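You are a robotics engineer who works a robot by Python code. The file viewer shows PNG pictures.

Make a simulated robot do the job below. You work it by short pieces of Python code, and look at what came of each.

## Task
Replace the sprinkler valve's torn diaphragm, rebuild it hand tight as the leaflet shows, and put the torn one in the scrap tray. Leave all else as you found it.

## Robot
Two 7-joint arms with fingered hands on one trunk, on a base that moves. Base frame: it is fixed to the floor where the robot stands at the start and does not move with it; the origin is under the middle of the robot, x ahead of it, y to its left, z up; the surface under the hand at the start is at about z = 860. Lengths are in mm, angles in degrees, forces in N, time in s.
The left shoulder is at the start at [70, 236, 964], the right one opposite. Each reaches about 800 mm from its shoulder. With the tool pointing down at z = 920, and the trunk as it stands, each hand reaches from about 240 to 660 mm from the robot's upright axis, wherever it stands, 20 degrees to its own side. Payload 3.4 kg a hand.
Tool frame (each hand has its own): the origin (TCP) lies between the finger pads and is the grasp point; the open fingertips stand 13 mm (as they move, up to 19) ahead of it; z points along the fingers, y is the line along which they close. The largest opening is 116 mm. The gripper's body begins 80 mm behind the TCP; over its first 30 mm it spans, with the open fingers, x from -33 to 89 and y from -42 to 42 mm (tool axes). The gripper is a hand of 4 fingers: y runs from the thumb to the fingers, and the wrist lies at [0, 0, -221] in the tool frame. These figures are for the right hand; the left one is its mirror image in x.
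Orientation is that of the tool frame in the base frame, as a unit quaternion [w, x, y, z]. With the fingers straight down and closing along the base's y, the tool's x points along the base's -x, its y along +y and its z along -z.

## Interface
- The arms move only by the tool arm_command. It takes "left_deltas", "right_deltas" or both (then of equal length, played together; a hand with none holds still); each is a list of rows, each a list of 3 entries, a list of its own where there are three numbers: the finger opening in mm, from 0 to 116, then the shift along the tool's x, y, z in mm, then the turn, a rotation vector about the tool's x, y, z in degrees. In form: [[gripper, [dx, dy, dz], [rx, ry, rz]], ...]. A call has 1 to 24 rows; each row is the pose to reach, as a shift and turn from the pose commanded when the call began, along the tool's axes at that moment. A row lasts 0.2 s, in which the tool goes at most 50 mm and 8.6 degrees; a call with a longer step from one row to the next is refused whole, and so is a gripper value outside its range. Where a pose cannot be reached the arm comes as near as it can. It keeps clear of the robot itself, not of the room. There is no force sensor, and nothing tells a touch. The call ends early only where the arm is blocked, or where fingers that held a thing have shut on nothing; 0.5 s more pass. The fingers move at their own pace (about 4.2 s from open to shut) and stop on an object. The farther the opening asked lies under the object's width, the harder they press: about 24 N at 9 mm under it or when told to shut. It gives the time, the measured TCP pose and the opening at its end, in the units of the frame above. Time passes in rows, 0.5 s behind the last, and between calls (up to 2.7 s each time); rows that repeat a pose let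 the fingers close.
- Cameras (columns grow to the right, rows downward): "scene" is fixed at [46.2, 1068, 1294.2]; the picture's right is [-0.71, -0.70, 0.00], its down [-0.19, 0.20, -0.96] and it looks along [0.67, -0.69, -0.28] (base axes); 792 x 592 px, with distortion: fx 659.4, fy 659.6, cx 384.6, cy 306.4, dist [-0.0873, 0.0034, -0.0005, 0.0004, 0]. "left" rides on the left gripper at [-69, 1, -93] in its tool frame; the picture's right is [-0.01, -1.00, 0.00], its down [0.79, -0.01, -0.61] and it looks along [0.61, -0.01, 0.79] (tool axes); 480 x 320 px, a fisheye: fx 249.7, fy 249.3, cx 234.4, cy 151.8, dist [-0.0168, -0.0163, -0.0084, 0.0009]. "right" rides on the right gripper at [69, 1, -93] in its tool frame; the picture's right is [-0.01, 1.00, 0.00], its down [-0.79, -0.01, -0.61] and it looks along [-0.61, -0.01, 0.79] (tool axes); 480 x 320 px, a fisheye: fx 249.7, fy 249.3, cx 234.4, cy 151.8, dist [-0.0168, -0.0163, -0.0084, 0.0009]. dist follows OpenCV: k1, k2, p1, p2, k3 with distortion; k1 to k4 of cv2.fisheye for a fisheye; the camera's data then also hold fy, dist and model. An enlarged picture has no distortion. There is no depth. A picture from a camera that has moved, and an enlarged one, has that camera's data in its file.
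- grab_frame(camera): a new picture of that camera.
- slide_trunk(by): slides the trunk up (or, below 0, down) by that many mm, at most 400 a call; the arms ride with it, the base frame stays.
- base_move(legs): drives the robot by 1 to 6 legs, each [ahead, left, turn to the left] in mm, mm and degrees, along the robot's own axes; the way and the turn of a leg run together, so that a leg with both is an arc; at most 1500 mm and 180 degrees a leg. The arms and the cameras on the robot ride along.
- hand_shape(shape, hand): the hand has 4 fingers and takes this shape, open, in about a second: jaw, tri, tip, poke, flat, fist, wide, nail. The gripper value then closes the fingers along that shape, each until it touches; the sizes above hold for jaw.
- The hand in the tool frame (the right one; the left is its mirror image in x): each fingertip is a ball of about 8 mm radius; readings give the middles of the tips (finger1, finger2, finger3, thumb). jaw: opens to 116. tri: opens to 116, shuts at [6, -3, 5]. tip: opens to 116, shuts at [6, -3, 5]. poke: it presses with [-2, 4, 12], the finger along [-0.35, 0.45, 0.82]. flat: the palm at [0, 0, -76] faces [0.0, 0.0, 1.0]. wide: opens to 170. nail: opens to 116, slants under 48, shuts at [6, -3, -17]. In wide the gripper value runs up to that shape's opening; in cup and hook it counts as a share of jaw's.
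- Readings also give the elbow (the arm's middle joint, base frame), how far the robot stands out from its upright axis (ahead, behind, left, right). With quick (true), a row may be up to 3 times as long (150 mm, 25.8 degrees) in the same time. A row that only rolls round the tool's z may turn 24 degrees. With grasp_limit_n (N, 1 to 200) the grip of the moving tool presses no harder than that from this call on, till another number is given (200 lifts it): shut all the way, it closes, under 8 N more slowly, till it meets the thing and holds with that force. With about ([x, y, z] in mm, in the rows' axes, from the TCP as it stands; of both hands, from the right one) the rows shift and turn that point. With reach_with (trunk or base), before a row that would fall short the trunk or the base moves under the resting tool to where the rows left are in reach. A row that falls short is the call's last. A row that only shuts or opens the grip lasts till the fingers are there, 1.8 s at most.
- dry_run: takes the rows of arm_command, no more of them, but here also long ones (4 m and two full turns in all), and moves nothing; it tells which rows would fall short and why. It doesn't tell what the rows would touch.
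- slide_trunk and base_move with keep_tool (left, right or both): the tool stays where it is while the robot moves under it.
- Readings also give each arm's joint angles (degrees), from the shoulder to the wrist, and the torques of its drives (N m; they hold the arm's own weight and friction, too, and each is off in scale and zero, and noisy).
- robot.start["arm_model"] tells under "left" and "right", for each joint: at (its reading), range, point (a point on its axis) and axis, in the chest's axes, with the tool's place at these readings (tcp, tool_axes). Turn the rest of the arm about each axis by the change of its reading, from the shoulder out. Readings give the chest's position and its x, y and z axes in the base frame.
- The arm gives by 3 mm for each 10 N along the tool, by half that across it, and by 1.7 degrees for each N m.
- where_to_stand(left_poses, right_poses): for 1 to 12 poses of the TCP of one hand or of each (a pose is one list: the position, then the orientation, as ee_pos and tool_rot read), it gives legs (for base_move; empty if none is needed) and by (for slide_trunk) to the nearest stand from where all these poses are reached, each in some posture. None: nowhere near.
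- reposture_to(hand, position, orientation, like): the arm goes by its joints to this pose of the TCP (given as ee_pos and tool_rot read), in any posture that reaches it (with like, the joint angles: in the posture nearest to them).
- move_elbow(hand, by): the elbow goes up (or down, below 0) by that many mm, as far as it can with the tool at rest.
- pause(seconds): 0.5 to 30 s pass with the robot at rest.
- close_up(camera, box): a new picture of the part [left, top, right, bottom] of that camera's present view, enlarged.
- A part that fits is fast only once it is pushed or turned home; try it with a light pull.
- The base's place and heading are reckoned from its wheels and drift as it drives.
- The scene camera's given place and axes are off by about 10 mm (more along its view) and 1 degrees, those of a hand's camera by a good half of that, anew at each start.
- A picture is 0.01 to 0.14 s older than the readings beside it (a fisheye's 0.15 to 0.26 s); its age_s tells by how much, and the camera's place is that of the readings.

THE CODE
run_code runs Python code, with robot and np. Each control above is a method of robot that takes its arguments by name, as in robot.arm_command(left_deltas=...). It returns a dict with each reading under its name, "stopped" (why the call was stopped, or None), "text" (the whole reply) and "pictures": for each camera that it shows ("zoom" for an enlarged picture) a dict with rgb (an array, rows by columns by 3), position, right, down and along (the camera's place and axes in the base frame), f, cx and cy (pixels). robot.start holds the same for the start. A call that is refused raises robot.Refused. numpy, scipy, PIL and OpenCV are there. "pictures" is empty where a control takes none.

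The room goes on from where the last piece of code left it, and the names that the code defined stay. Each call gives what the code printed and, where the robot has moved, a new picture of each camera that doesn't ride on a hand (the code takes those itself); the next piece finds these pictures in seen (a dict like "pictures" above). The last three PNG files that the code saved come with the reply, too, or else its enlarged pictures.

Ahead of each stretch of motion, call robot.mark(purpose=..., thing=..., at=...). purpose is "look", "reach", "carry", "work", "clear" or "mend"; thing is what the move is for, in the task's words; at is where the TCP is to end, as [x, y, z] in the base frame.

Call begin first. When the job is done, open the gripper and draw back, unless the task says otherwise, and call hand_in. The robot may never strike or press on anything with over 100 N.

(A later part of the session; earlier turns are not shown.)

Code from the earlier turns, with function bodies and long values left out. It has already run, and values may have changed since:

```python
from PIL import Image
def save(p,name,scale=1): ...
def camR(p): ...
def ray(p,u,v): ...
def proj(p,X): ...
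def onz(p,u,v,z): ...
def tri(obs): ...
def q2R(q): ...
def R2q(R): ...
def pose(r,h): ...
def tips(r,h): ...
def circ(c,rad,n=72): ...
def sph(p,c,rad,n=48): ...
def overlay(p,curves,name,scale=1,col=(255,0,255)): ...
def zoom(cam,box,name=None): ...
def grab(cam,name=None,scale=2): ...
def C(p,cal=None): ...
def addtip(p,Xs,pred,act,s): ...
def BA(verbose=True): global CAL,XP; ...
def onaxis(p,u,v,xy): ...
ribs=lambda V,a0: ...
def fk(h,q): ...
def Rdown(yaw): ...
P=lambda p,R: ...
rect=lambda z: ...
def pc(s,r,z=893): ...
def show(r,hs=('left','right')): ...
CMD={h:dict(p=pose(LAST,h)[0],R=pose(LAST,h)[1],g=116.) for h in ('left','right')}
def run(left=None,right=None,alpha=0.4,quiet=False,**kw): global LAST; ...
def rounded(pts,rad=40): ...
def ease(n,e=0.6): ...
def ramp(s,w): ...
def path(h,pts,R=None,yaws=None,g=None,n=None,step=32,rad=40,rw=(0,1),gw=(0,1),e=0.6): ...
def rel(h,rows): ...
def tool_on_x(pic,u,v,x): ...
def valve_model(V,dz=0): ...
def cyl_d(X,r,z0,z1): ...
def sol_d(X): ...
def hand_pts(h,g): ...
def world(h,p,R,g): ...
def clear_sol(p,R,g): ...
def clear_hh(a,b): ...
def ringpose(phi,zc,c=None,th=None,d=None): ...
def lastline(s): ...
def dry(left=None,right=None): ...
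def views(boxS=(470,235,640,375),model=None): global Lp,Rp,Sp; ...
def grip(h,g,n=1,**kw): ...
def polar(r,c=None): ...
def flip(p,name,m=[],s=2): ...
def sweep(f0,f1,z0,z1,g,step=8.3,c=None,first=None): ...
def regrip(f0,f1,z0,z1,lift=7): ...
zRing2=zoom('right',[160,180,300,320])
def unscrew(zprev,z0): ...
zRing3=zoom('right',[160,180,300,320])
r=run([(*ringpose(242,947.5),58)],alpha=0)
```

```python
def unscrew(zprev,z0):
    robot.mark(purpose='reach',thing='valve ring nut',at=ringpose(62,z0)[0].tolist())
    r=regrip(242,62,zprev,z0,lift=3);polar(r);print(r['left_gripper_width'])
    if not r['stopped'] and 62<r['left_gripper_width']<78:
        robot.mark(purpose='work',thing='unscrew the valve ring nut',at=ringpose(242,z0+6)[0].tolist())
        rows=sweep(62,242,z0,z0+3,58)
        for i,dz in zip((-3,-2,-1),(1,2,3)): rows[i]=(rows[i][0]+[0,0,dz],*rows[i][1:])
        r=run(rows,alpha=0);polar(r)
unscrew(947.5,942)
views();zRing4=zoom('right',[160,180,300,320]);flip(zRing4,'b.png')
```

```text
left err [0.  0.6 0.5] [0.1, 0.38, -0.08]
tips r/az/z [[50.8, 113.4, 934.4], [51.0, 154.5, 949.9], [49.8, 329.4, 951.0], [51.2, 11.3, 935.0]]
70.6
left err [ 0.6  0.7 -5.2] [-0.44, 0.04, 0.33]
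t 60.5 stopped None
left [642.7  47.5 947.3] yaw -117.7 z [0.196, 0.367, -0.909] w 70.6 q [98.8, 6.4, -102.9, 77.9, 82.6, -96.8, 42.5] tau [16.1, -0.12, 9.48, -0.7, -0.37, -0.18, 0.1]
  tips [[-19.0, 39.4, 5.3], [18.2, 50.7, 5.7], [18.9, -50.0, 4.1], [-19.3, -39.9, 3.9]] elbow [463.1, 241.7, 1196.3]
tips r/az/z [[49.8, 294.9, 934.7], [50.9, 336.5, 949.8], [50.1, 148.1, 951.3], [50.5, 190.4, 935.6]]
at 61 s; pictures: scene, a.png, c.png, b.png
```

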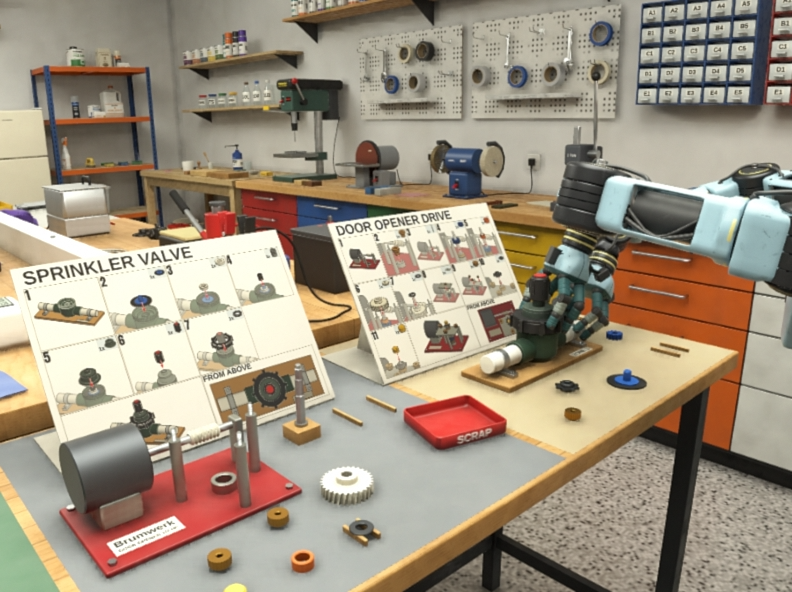

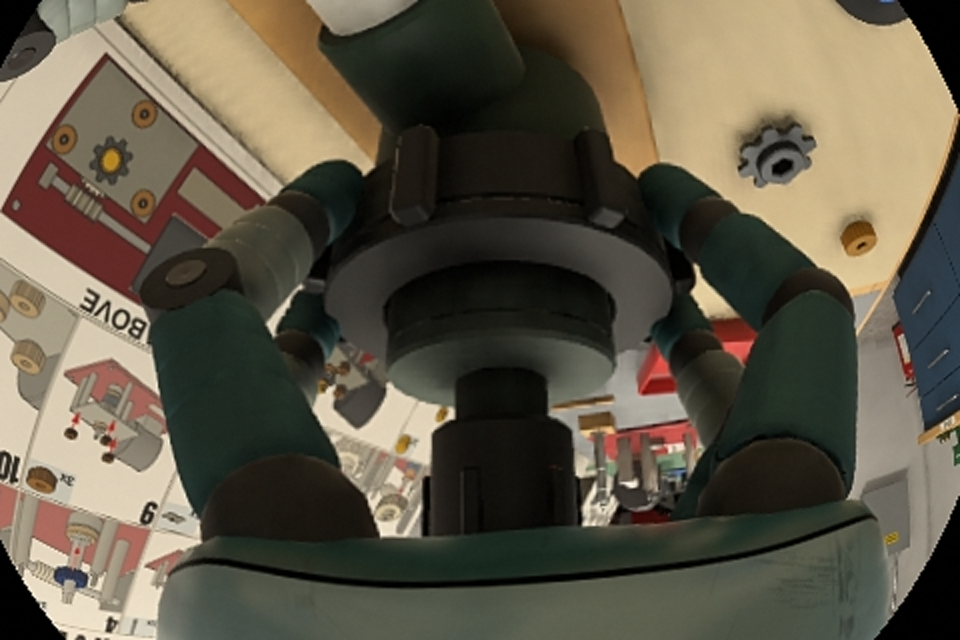

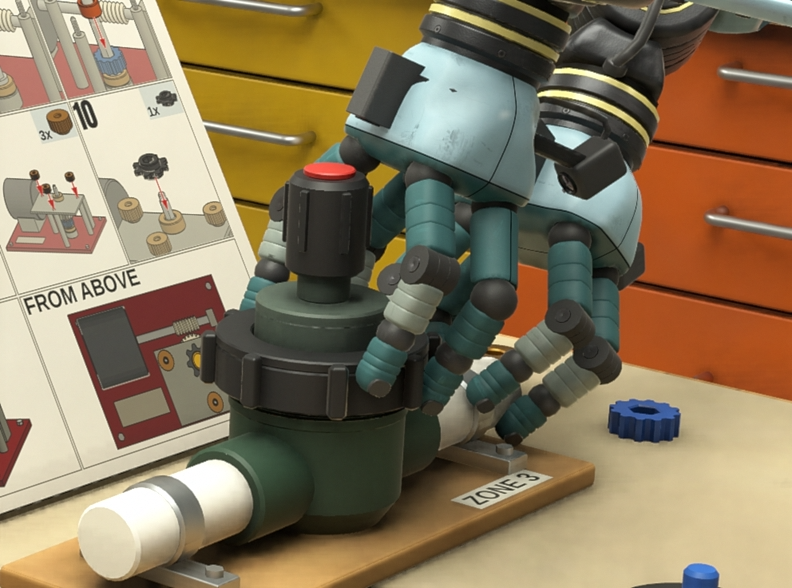

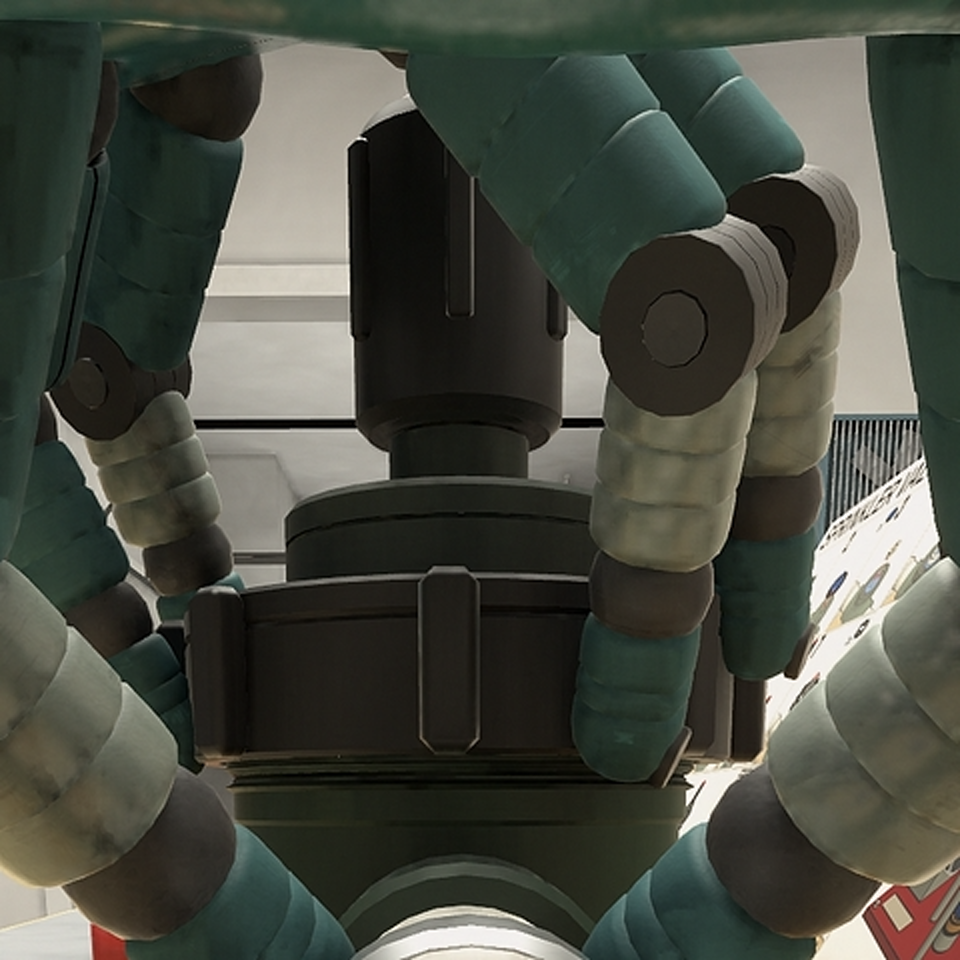

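```python
unscrew(948,943.3)
views();zRing5=zoom('right',[160,180,300,320]);flip(zRing5,'b.png')
```

```text
left err [ 0.   0.1 -1.9] [-0.06, -0.27, -0.09]
tips r/az/z [[50.2, 113.5, 932.9], [50.8, 155.0, 948.2], [50.0, 328.8, 950.4], [51.5, 10.9, 932.7]]
70.9
left err [ 1.   0.7 -4.1] [0.1, 0.11, 0.2]
t 72.7 stopped None
left [643.1  47.5 949.7] yaw -117.8 z [0.195, 0.375, -0.906] w 70.8 q [99.8, 5.9, -104.1, 77.7, 83.8, -96.4, 42.5] tau [17.3, -1.19, 9.89, -0.88, -0.32, -0.49, 0.15]
  tips [[-19.0, 39.4, 5.3], [18.2, 50.7, 5.7], [18.9, -50.0, 4.1], [-18.5, -40.2, 5.4]] elbow [463.7, 231.4, 1200.9]
tips r/az/z [[49.9, 295.2, 936.8], [51.3, 336.5, 952.1], [49.7, 147.8, 954.1], [49.5, 188.8, 937.1]]
at 73 s; pictures: scene, a.png, c.png, b.png
```

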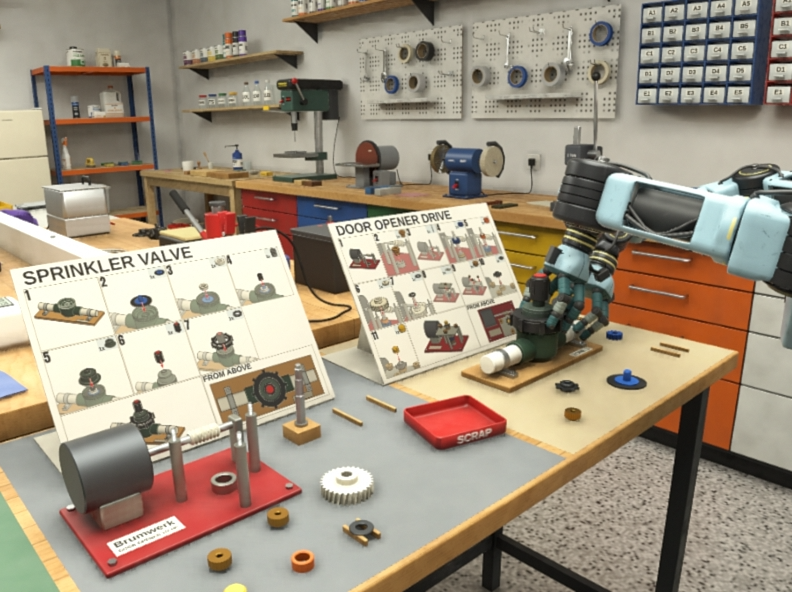

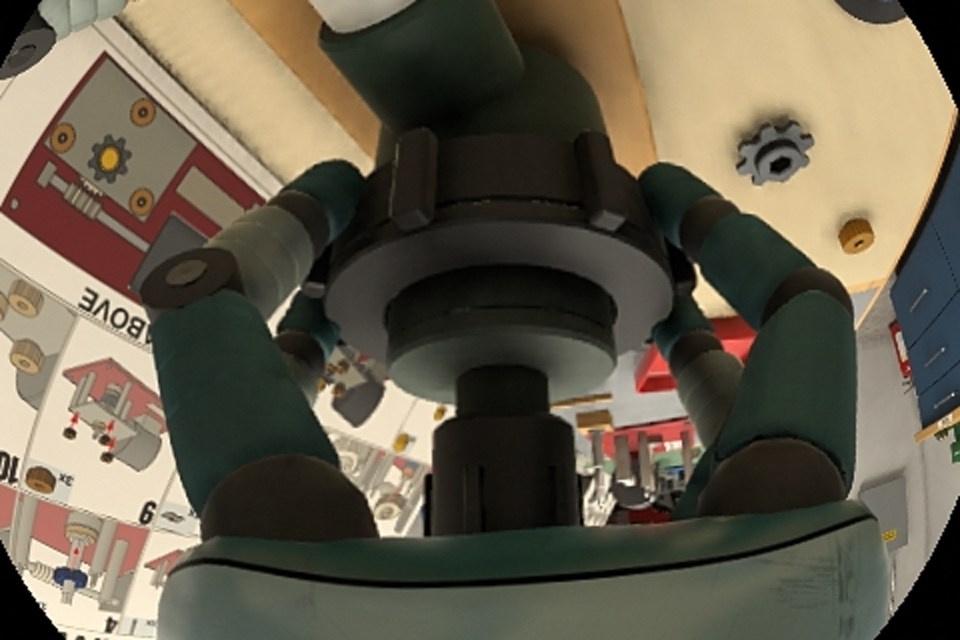

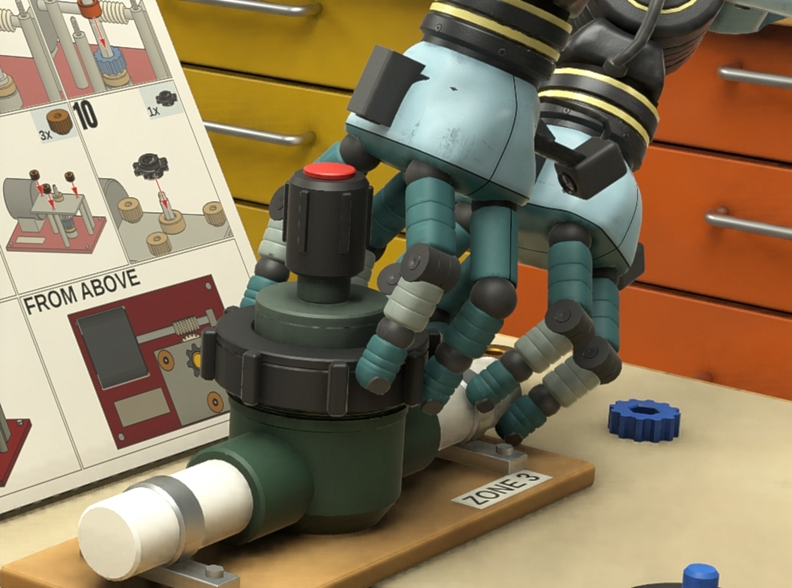

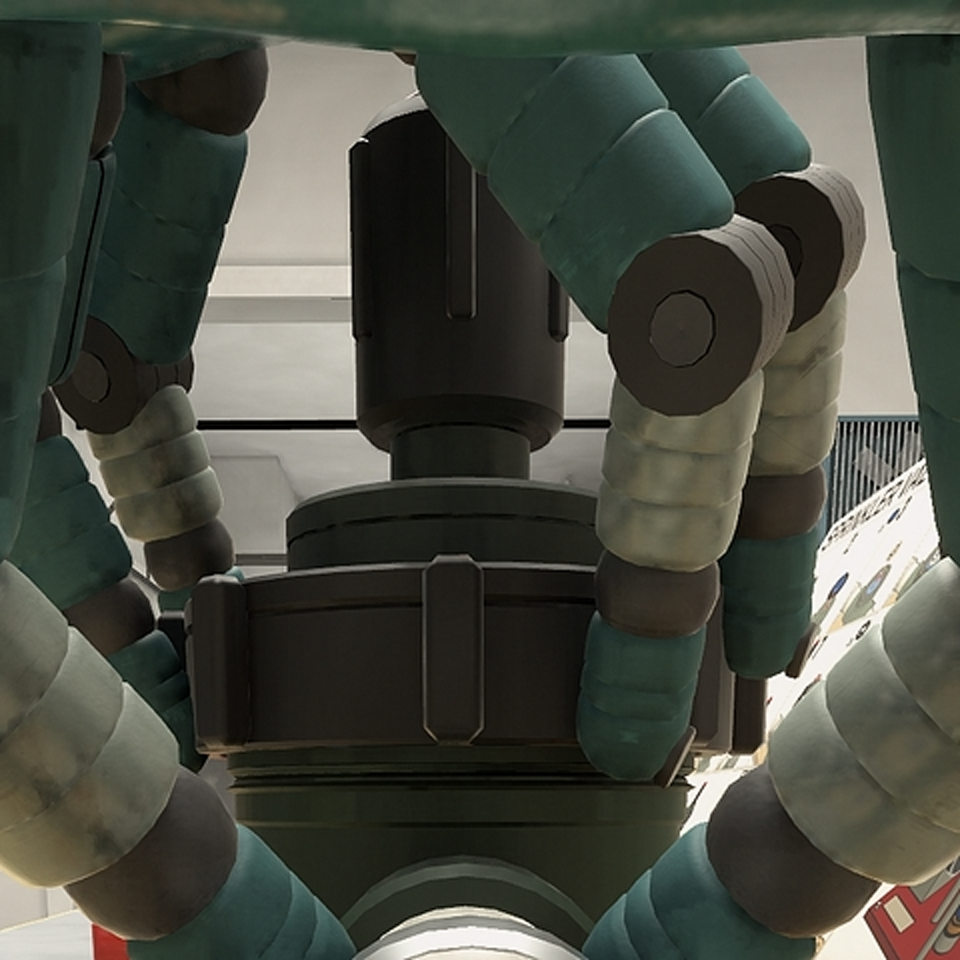

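```python
unscrew(949.3,945.3)
views();zRing6=zoom('right',[160,180,300,320]);flip(zRing6,'b.png')
```

```text
left err [-0.7 -0.3 -0.4] [0.07, 0.26, 0.11]
tips r/az/z [[49.5, 114.8, 936.9], [51.2, 155.9, 952.2], [51.1, 328.0, 952.5], [50.2, 10.0, 937.9]]
70.8
left err [ 1.6  1.1 -4.7] [-0.41, 0.09, 0.08]
t 85.2 stopped None
left [643.7  47.9 951.1] yaw -117.9 z [0.196, 0.367, -0.909] w 70.5 q [100.2, 6.2, -104.1, 78.1, 84.1, -96.0, 42.5] tau [15.47, -0.27, 9.4, -0.37, 0.32, -0.62, 0.19]
  tips [[-18.5, 38.9, 5.3], [18.2, 50.7, 5.7], [18.3, -49.1, 5.5], [-18.7, -40.1, 3.8]] elbow [462.0, 235.9, 1204.3]
tips r/az/z [[49.2, 296.0, 938.7], [51.7, 337.1, 953.6], [48.5, 146.7, 953.6], [49.3, 189.3, 939.8]]
at 85 s; pictures: scene, a.png, c.png, b.png
```

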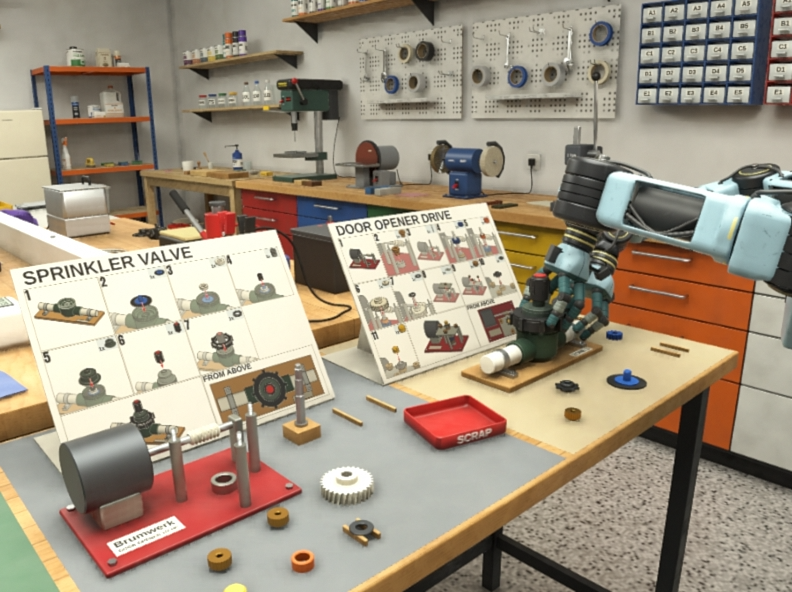

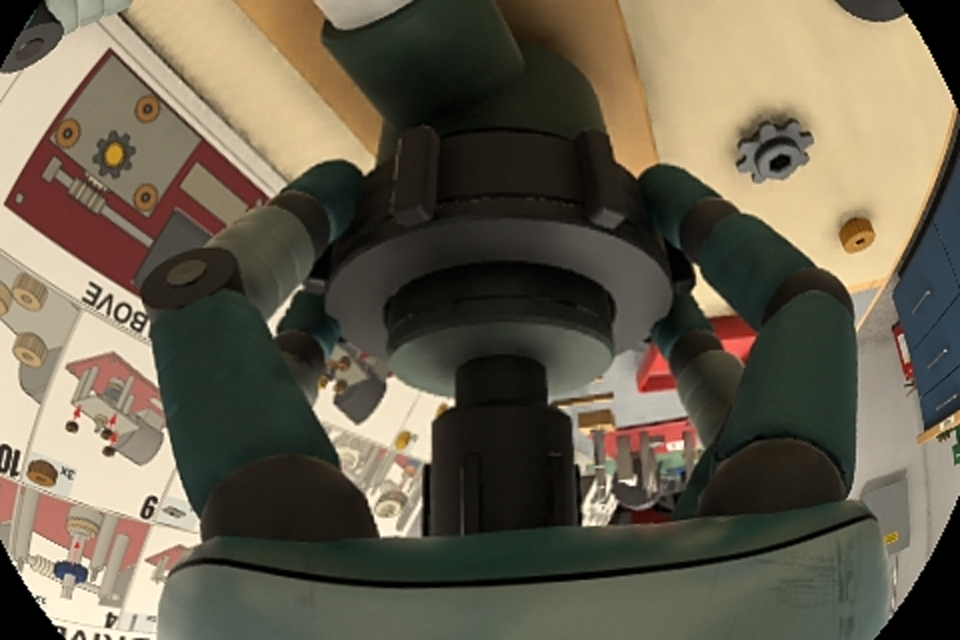

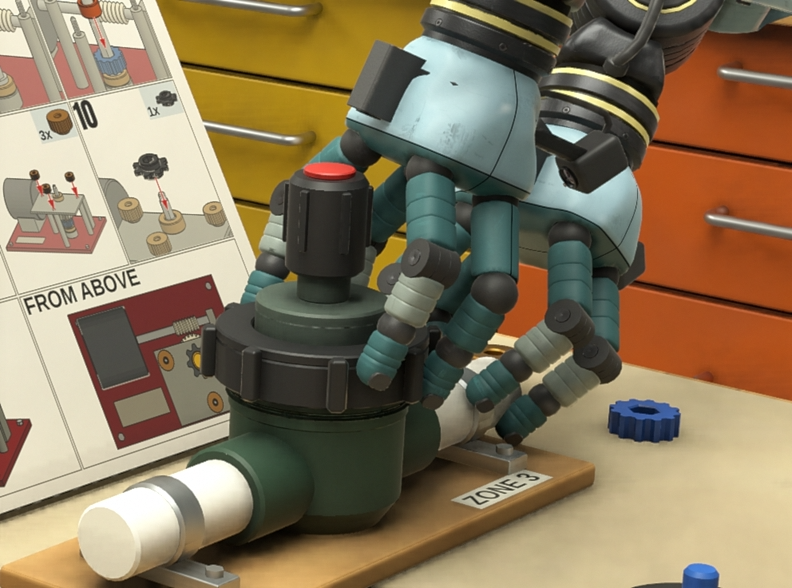

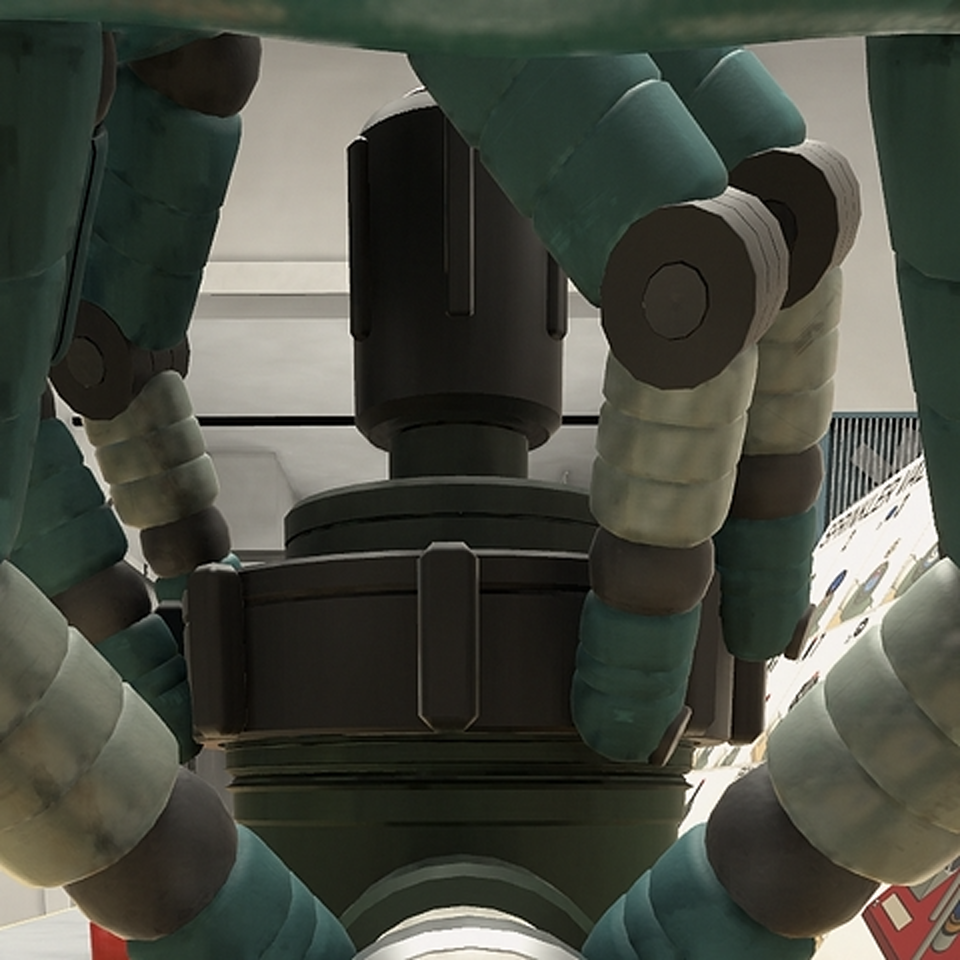

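```python
c=CMD['left'];n=20;rows=[(c['p'],c['R'],112)]
for t in np.arange(1,n+1)/n:
    u=min(1,t/0.9)
    rows.append((*ringpose(242+(85.3-242)*t,951.3+1.2*t+9*min(1,6*t,6*(1-t)),th=25*(1-u),d=14*(1-u)),112))
print([float(clear_sol(*x).round(1)) for x in rows])
rows.append((*rows[-1][:2],68))
robot.mark(purpose='reach',thing='valve ring nut',at=rows[-1][0].tolist())
r=run(rows,alpha=0);polar(r)
views();flip(zoom('right',[160,180,300,320]),'b.png')
```

```text
[13.9, 13.6, 13.3, 13.6, 13.2, 12.4, 11.8, 11.2, 10.8, 10.5, 10.3, 10.2, 10.2, 10.3, 10.5, 10.9, 11.4, 10.9, 8.3, 5.6, 3.0]
left err [-0.3 -2.1 -0.4] [0.01, 0.32, 0.08]
t 92.1 stopped None
left [649.4  58.9 957.1] yaw 85.4 z [-0.006, 0.0, -1.0] w 80.5 q [95.8, 19.3, -95.1, 76.5, 96.2, -88.3, -127.7] tau [12.57, 1.59, 5.78, -0.43, 0.17, -0.49, 0.12]
  tips [[-18.8, 47.5, 5.0], [19.4, 44.8, 4.5], [19.6, -45.6, 5.2], [-18.7, -48.1, 4.3]] elbow [454.4, 297.3, 1189.6]
tips r/az/z [[50.5, 156.1, 952.4], [49.8, 201.0, 952.9], [50.4, 329.8, 951.6], [50.7, 14.5, 952.5]]
at 92 s; pictures: scene, a.png, c.png, b.png
```

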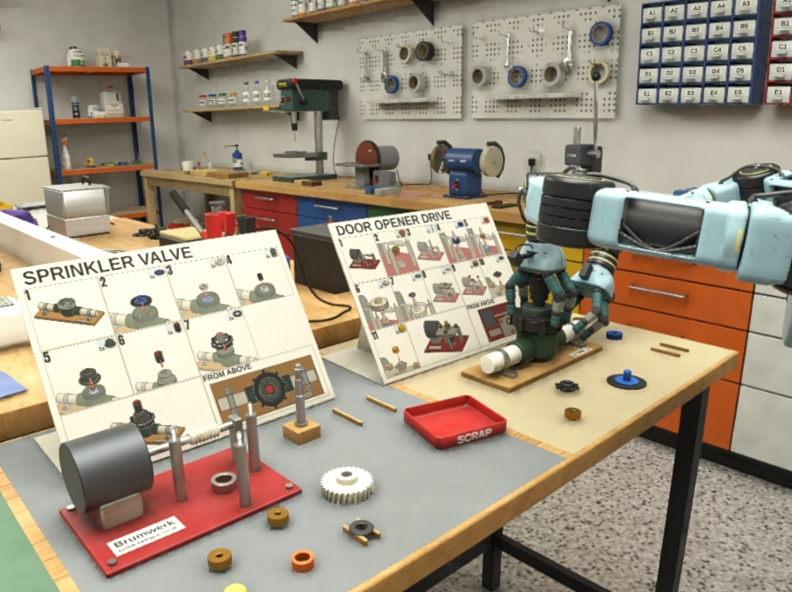

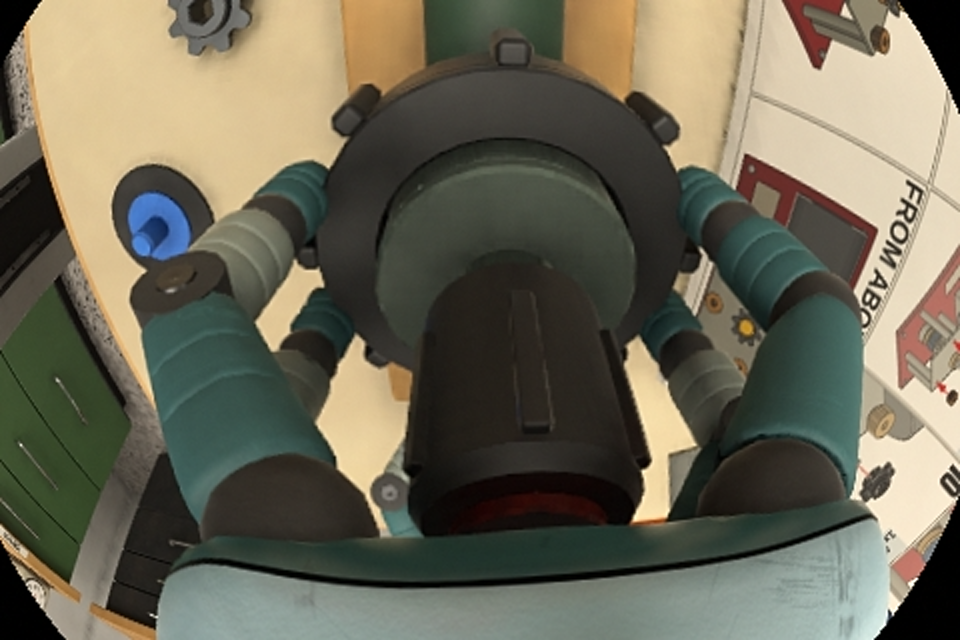

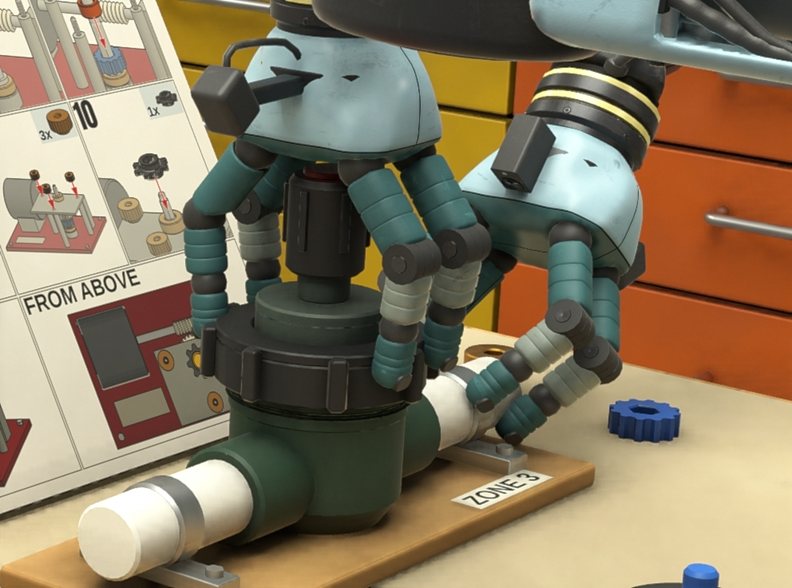

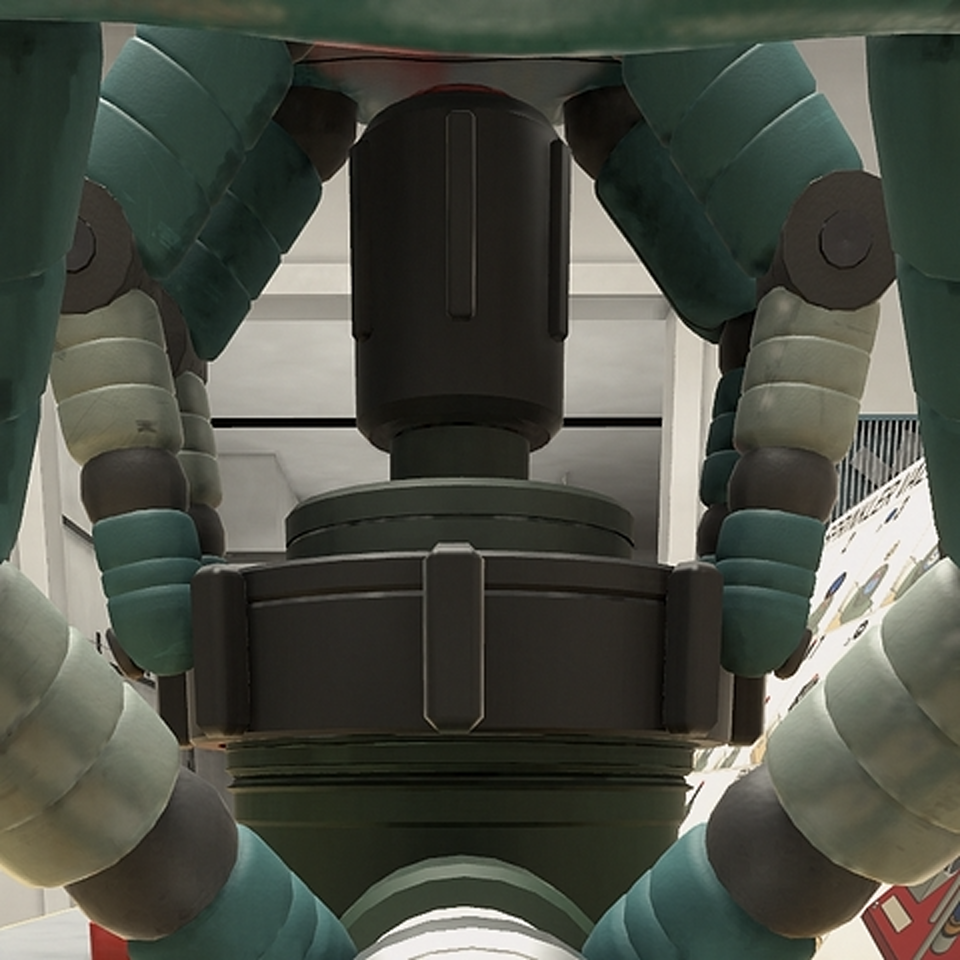

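```python
V=np.array([649.8,61.5])
robot.mark(purpose='work',thing='unscrew the valve ring nut',at=[*V,962.5])
rows=path('left',[[V[0],V[1]+1.2,958.5],[V[0],V[1]+1.2,962.5]],yaws=(-274.7,-125),n=11,e=0)
r=run(rows,alpha=0,quick=True);polar(r)
views();flip(zoom('right',[160,180,300,320]),'b.png')
```

```text
left err [1.1 0.6 1.4] [-0.26, -0.0, 0.03]
t 94.9 stopped None
left [650.9  63.3 963.9] yaw -125.0 z [0.0, -0.004, -1.0] w 80.0 q [101.2, 19.6, -101.6, 77.4, 102.0, -84.5, 21.3] tau [12.14, 0.18, 6.31, 0.04, 1.02, -0.3, 0.14]
  tips [[-18.8, 47.5, 5.0], [19.4, 44.8, 4.5], [19.6, -45.6, 5.2], [-18.7, -48.1, 4.3]] elbow [450.7, 298.8, 1208.8]
tips r/az/z [[50.2, 305.6, 959.1], [49.6, 350.7, 959.4], [50.6, 119.6, 958.5], [51.0, 164.0, 959.5]]
at 95 s; pictures: scene, a.png, c.png, b.png
```

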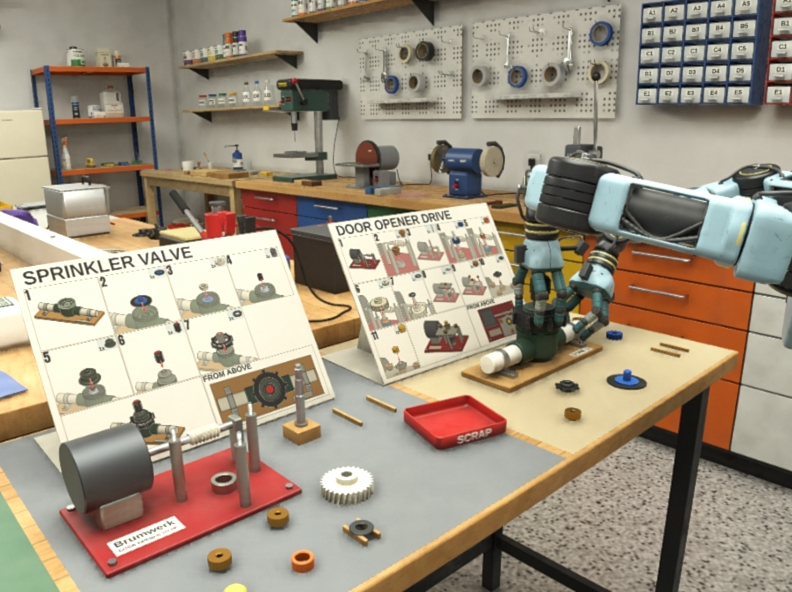

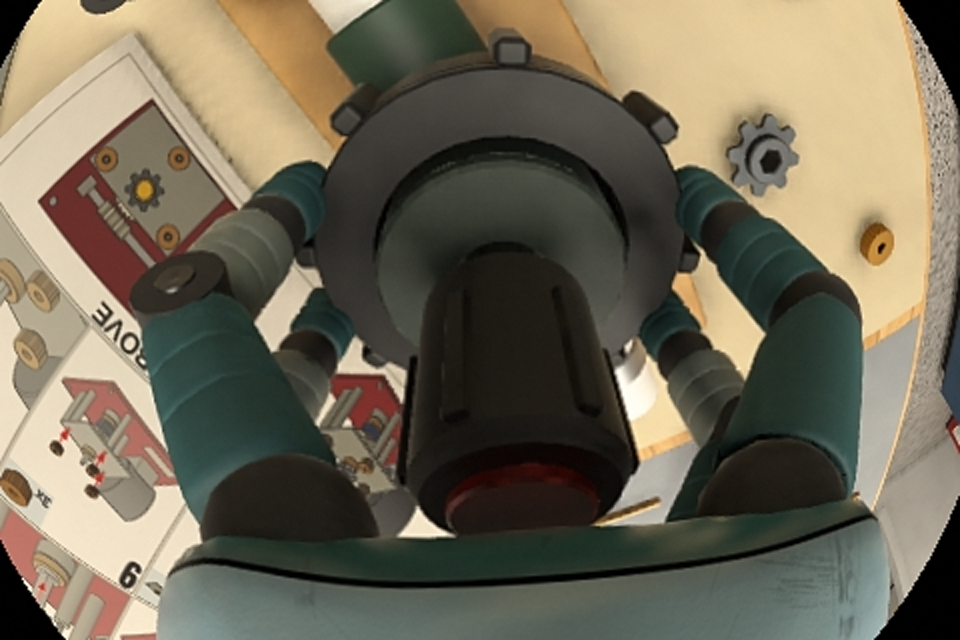

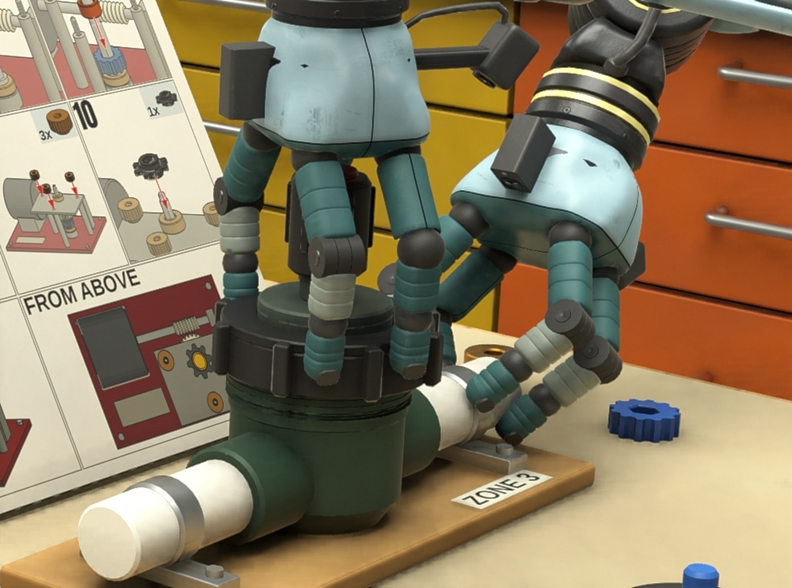

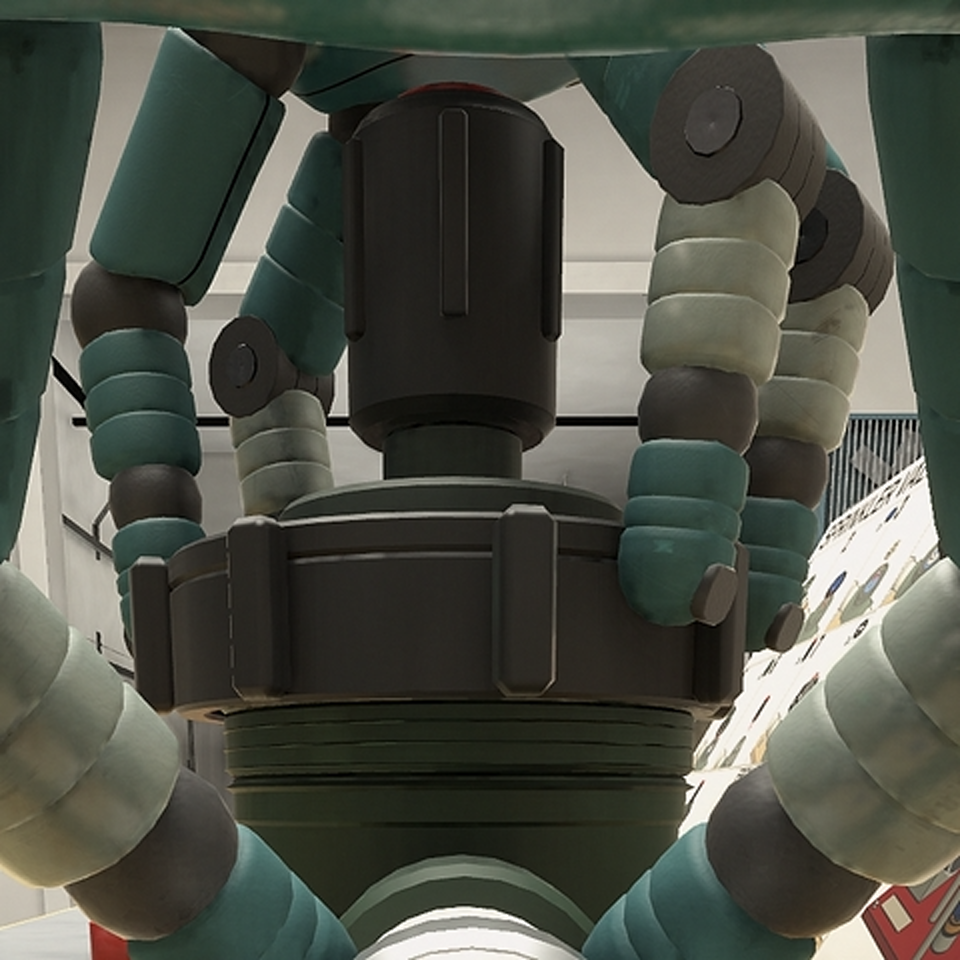

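```python
PR=np.array([480.,-68])
robot.mark(purpose='carry',thing='valve ring nut to the table',at=[*PR,882.5])
c=CMD['left'];q=c['p'][:2]+[1.3,1.0]
rows=[(np.array([*q,z]),c['R'],68) for z in (966,975)]
def after(h,rows,*a,**k):
    keep=CMD[h];p,R,g=rows[-1];CMD[h]=dict(p=np.array(p),R=R,g=g)
    try: return rows+path(h,*a,**k)
    finally: CMD[h]=keep
rows=after('left',rows,[[*q,1088],[*PR,1050],[*PR,892]],yaws=(-125,-90),n=17,rad=[30,90],rw=(.25,.8),e=.45)
rows+=[(np.array([*PR,882.5]),Rdown(-90),68)]
print(np.array([x[0] for x in rows]))
r=run(rows,alpha=0)
views((540,290,700,410))
```

```text
[[ 651.1   63.7  966. ]
 [ 651.1   63.7  975. ]
 [ 651.1   63.7  991.3]
 [ 651.1   63.7 1010.9]
 [ 651.1   63.7 1033.7]
 [ 651.    63.7 1059.5]
 [ 640.6   55.6 1082.3]
 [ 616.9   37.3 1080.4]
 [ 591.9   18.2 1074.9]
 [ 566.3   -1.6 1069.2]
 [ 540.5  -21.4 1062.8]
 [ 516.3  -40.  1050.9]
 [ 497.1  -54.8 1030.4]
 [ 485.4  -63.8 1004.1]
 [ 480.7  -67.5  976.5]
 [ 480.   -68.   950.7]
 [ 480.   -68.   927.9]
 [ 480.   -68.   908.3]
 [ 480.   -68.   892. ]
 [ 480.   -68.   882.5]]
left err [-0.6 -0.7  0.7] [0.08, -0.08, -0.0]
t 100.5 stopped None
left [479.4 -68.7 883.2] yaw -90.0 z [0.001, 0.001, -1.0] w 79.1 q [102.4, 2.0, -110.5, 98.6, 99.7, -68.7, 92.7] tau [10.17, 2.0, 6.37, -1.08, 0.11, 0.08, 0.08]
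  tips [[-19.0, 49.0, 5.2], [18.6, 42.6, 5.9], [19.4, -42.4, 6.1], [-18.6, -48.9, 5.1]] elbow [460.0, 217.6, 1211.8]
at 100 s; pictures: scene, a.png, b.png, c.png
```

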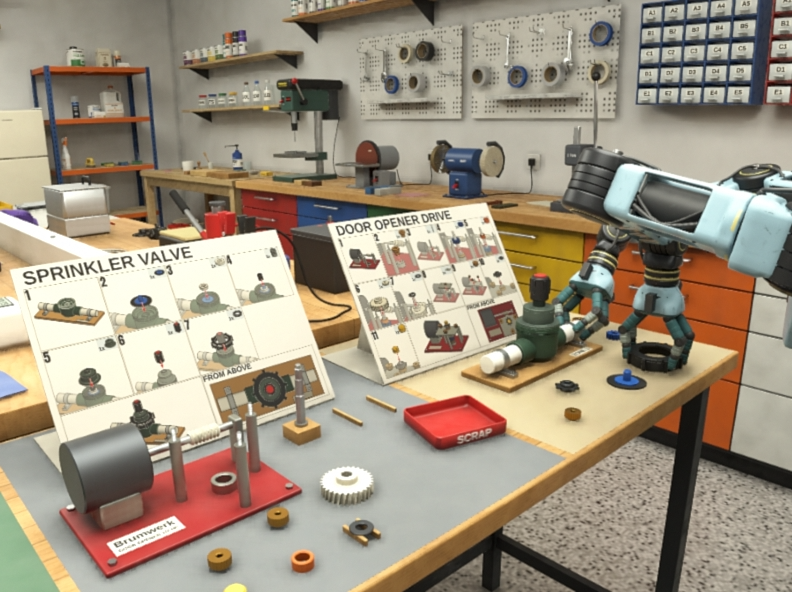

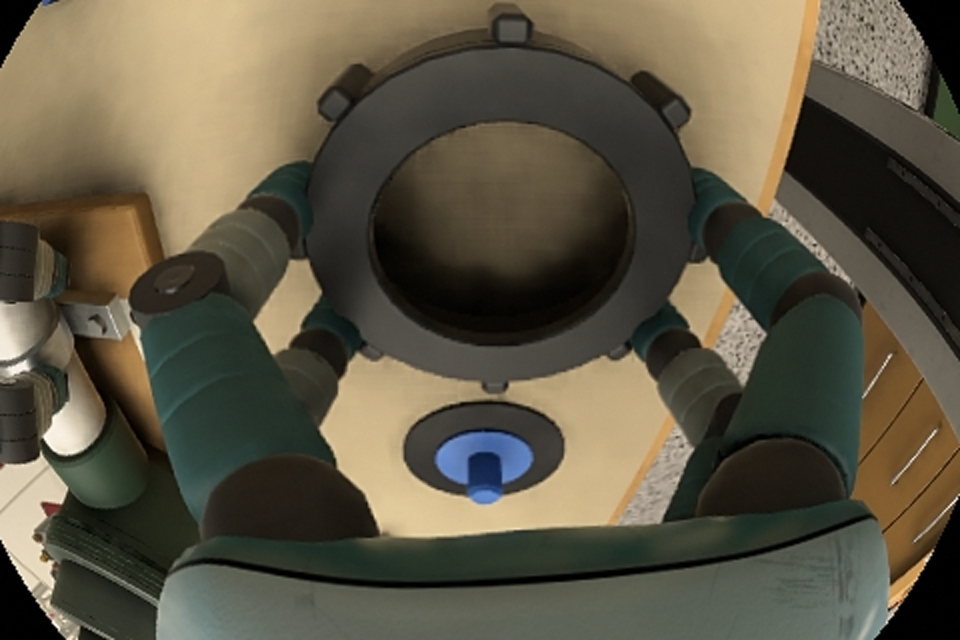

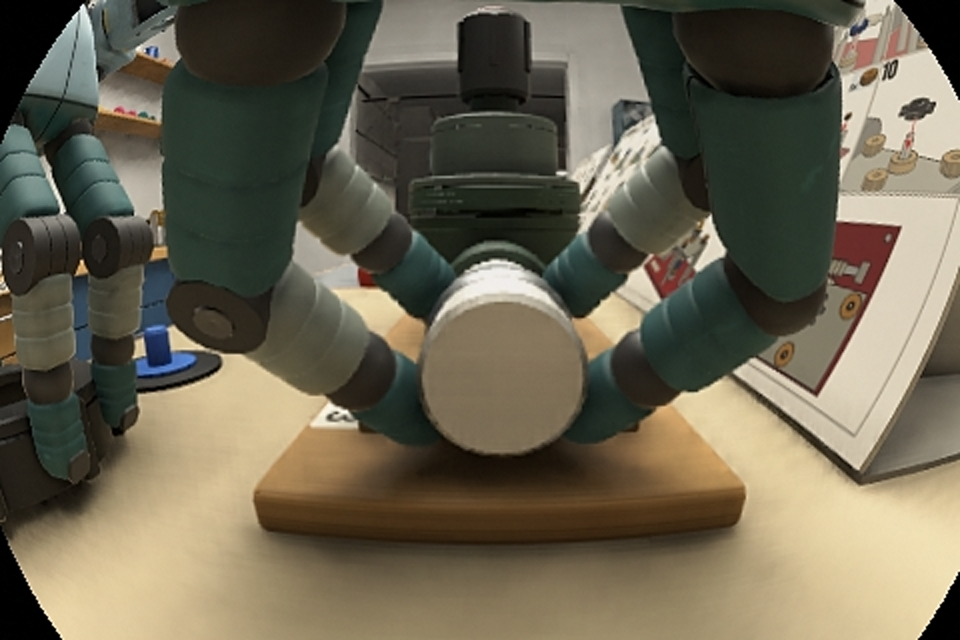

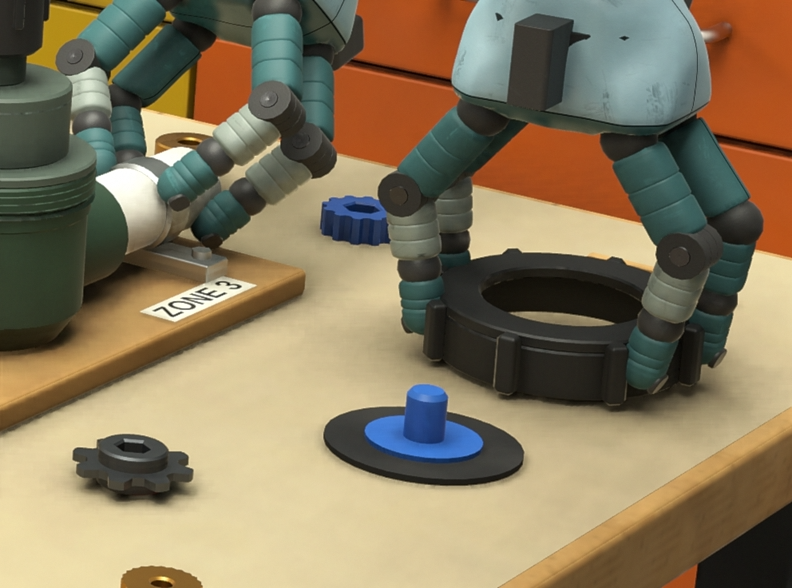

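```python
def ring_model(c,z0): return [circ([*c,z0+z],r) for z,r in [(21,45),(0,45.7),(21,30)]]
RC=np.array([479.4,-76.4])
zs=zoom('scene',[610,320,700,385]);overlay(C(zs),ring_model(RC,860),'a.png')
overlay(C(Lp),ring_model(RC,860)+[circ([*XP['stem'][:2],862],34),circ(XP['stem'],5.5)],'b.png',2)
zB0=zoom('right',[160,180,300,320]);zBS0=zoom('scene',[490,265,590,345])
im1=overlay(C(zB0),[],None,588/480)[::-1,::-1];im2=overlay(C(zBS0),[],None)
Image.fromarray(np.hstack([im1,im2])).save('c.png')
```

```text
at 100 s; pictures: a.png, b.png, c.png
```

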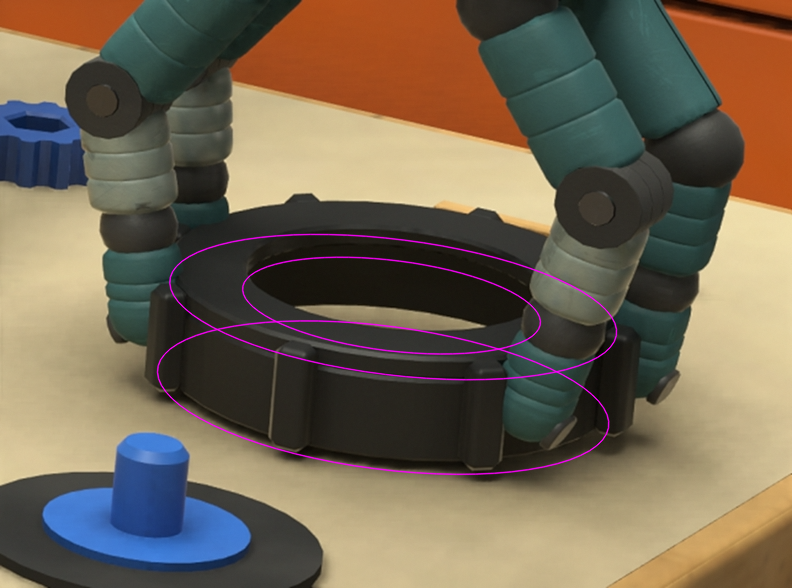

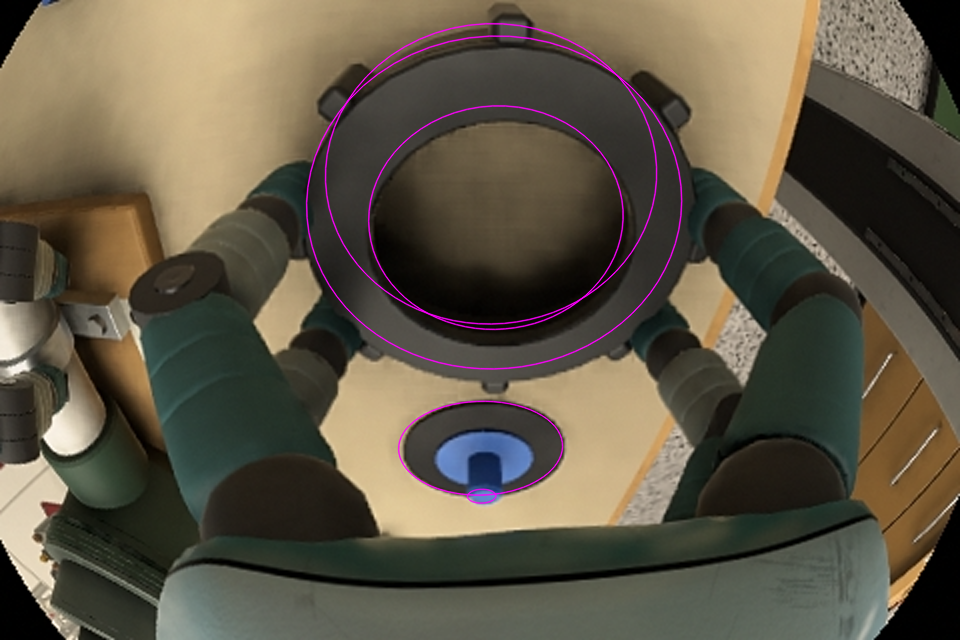

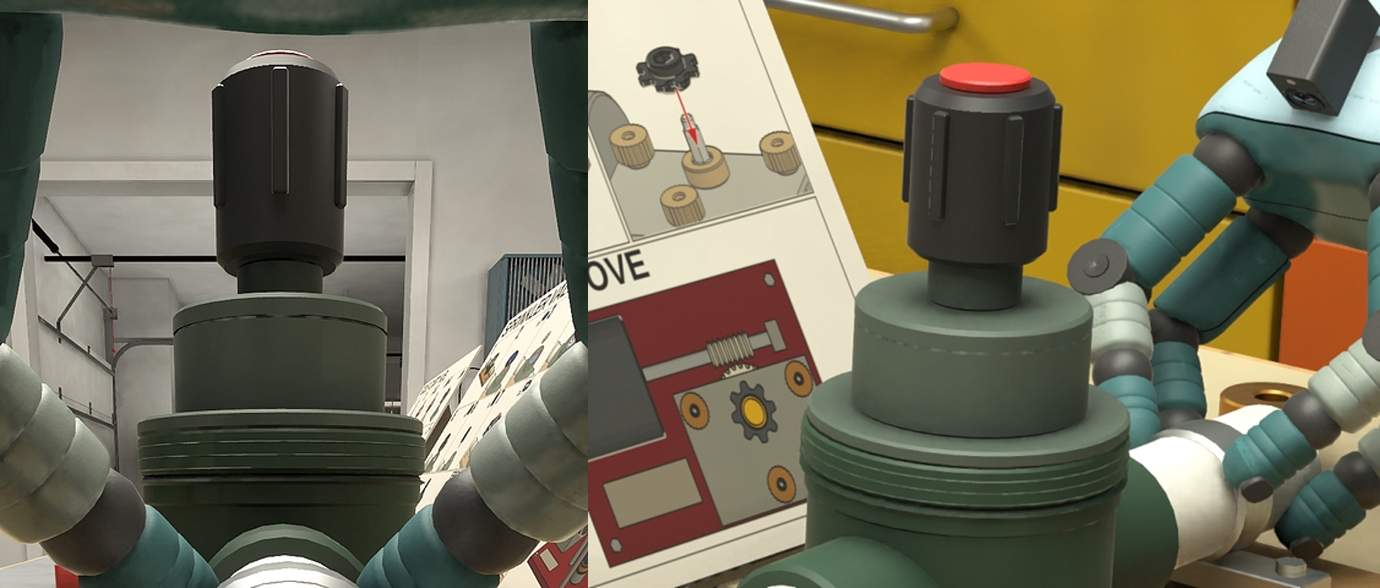

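```python
c=CMD['left'];q=c['p']+[0,0,-3.5]
robot.mark(purpose='carry',thing='valve ring nut to the table',at=q.tolist())
r=run([(q,c['R'],68),(q,c['R'],102)],alpha=0.2,quiet=True)
robot.mark(purpose='reach',thing='valve bonnet',at=[*V,963])
rows=path('left',[[*PR,1050],[*V,1085],[*V,963]],n=18,rad=[90,35],g=68,gw=(.2,.7))
print([float(clear_sol(*x).round(0)) for x in rows])
r=run(rows,alpha=0.3);polar(r)
views((480,235,700,395))
```

```text
left err [ 0.2 -0.1  0.4] [0.08, -0.08, -0.0]
[115.0, 115.0, 115.0, 117.0, 119.0, 118.0, 106.0, 84.0, 59.0, 39.0, 32.0, 38.0, 35.0, 20.0, 19.0, 16.0, 9.0, 8.0]
left err [ 1.9 -0.4  1.2] [0.06, -0.06, -0.0]
t 106.0 stopped None
left [651.7  61.1 964.2] yaw -90.0 z [0.001, 0.001, -1.0] w 68.6 q [103.6, 18.5, -105.2, 76.8, 104.9, -82.6, 55.8] tau [12.28, 0.86, 5.99, -1.11, 0.08, 0.16, 0.08]
  tips [[-19.3, 40.8, 6.3], [19.0, 42.0, 4.8], [18.7, -42.9, 4.9], [-17.5, -42.2, 4.8]] elbow [455.6, 297.4, 1216.7]
tips r/az/z [[47.0, 335.2, 957.9], [47.7, 23.0, 959.5], [44.9, 155.9, 959.3], [44.1, 203.9, 959.3]]
at 106 s; pictures: scene, a.png, b.png, c.png
```

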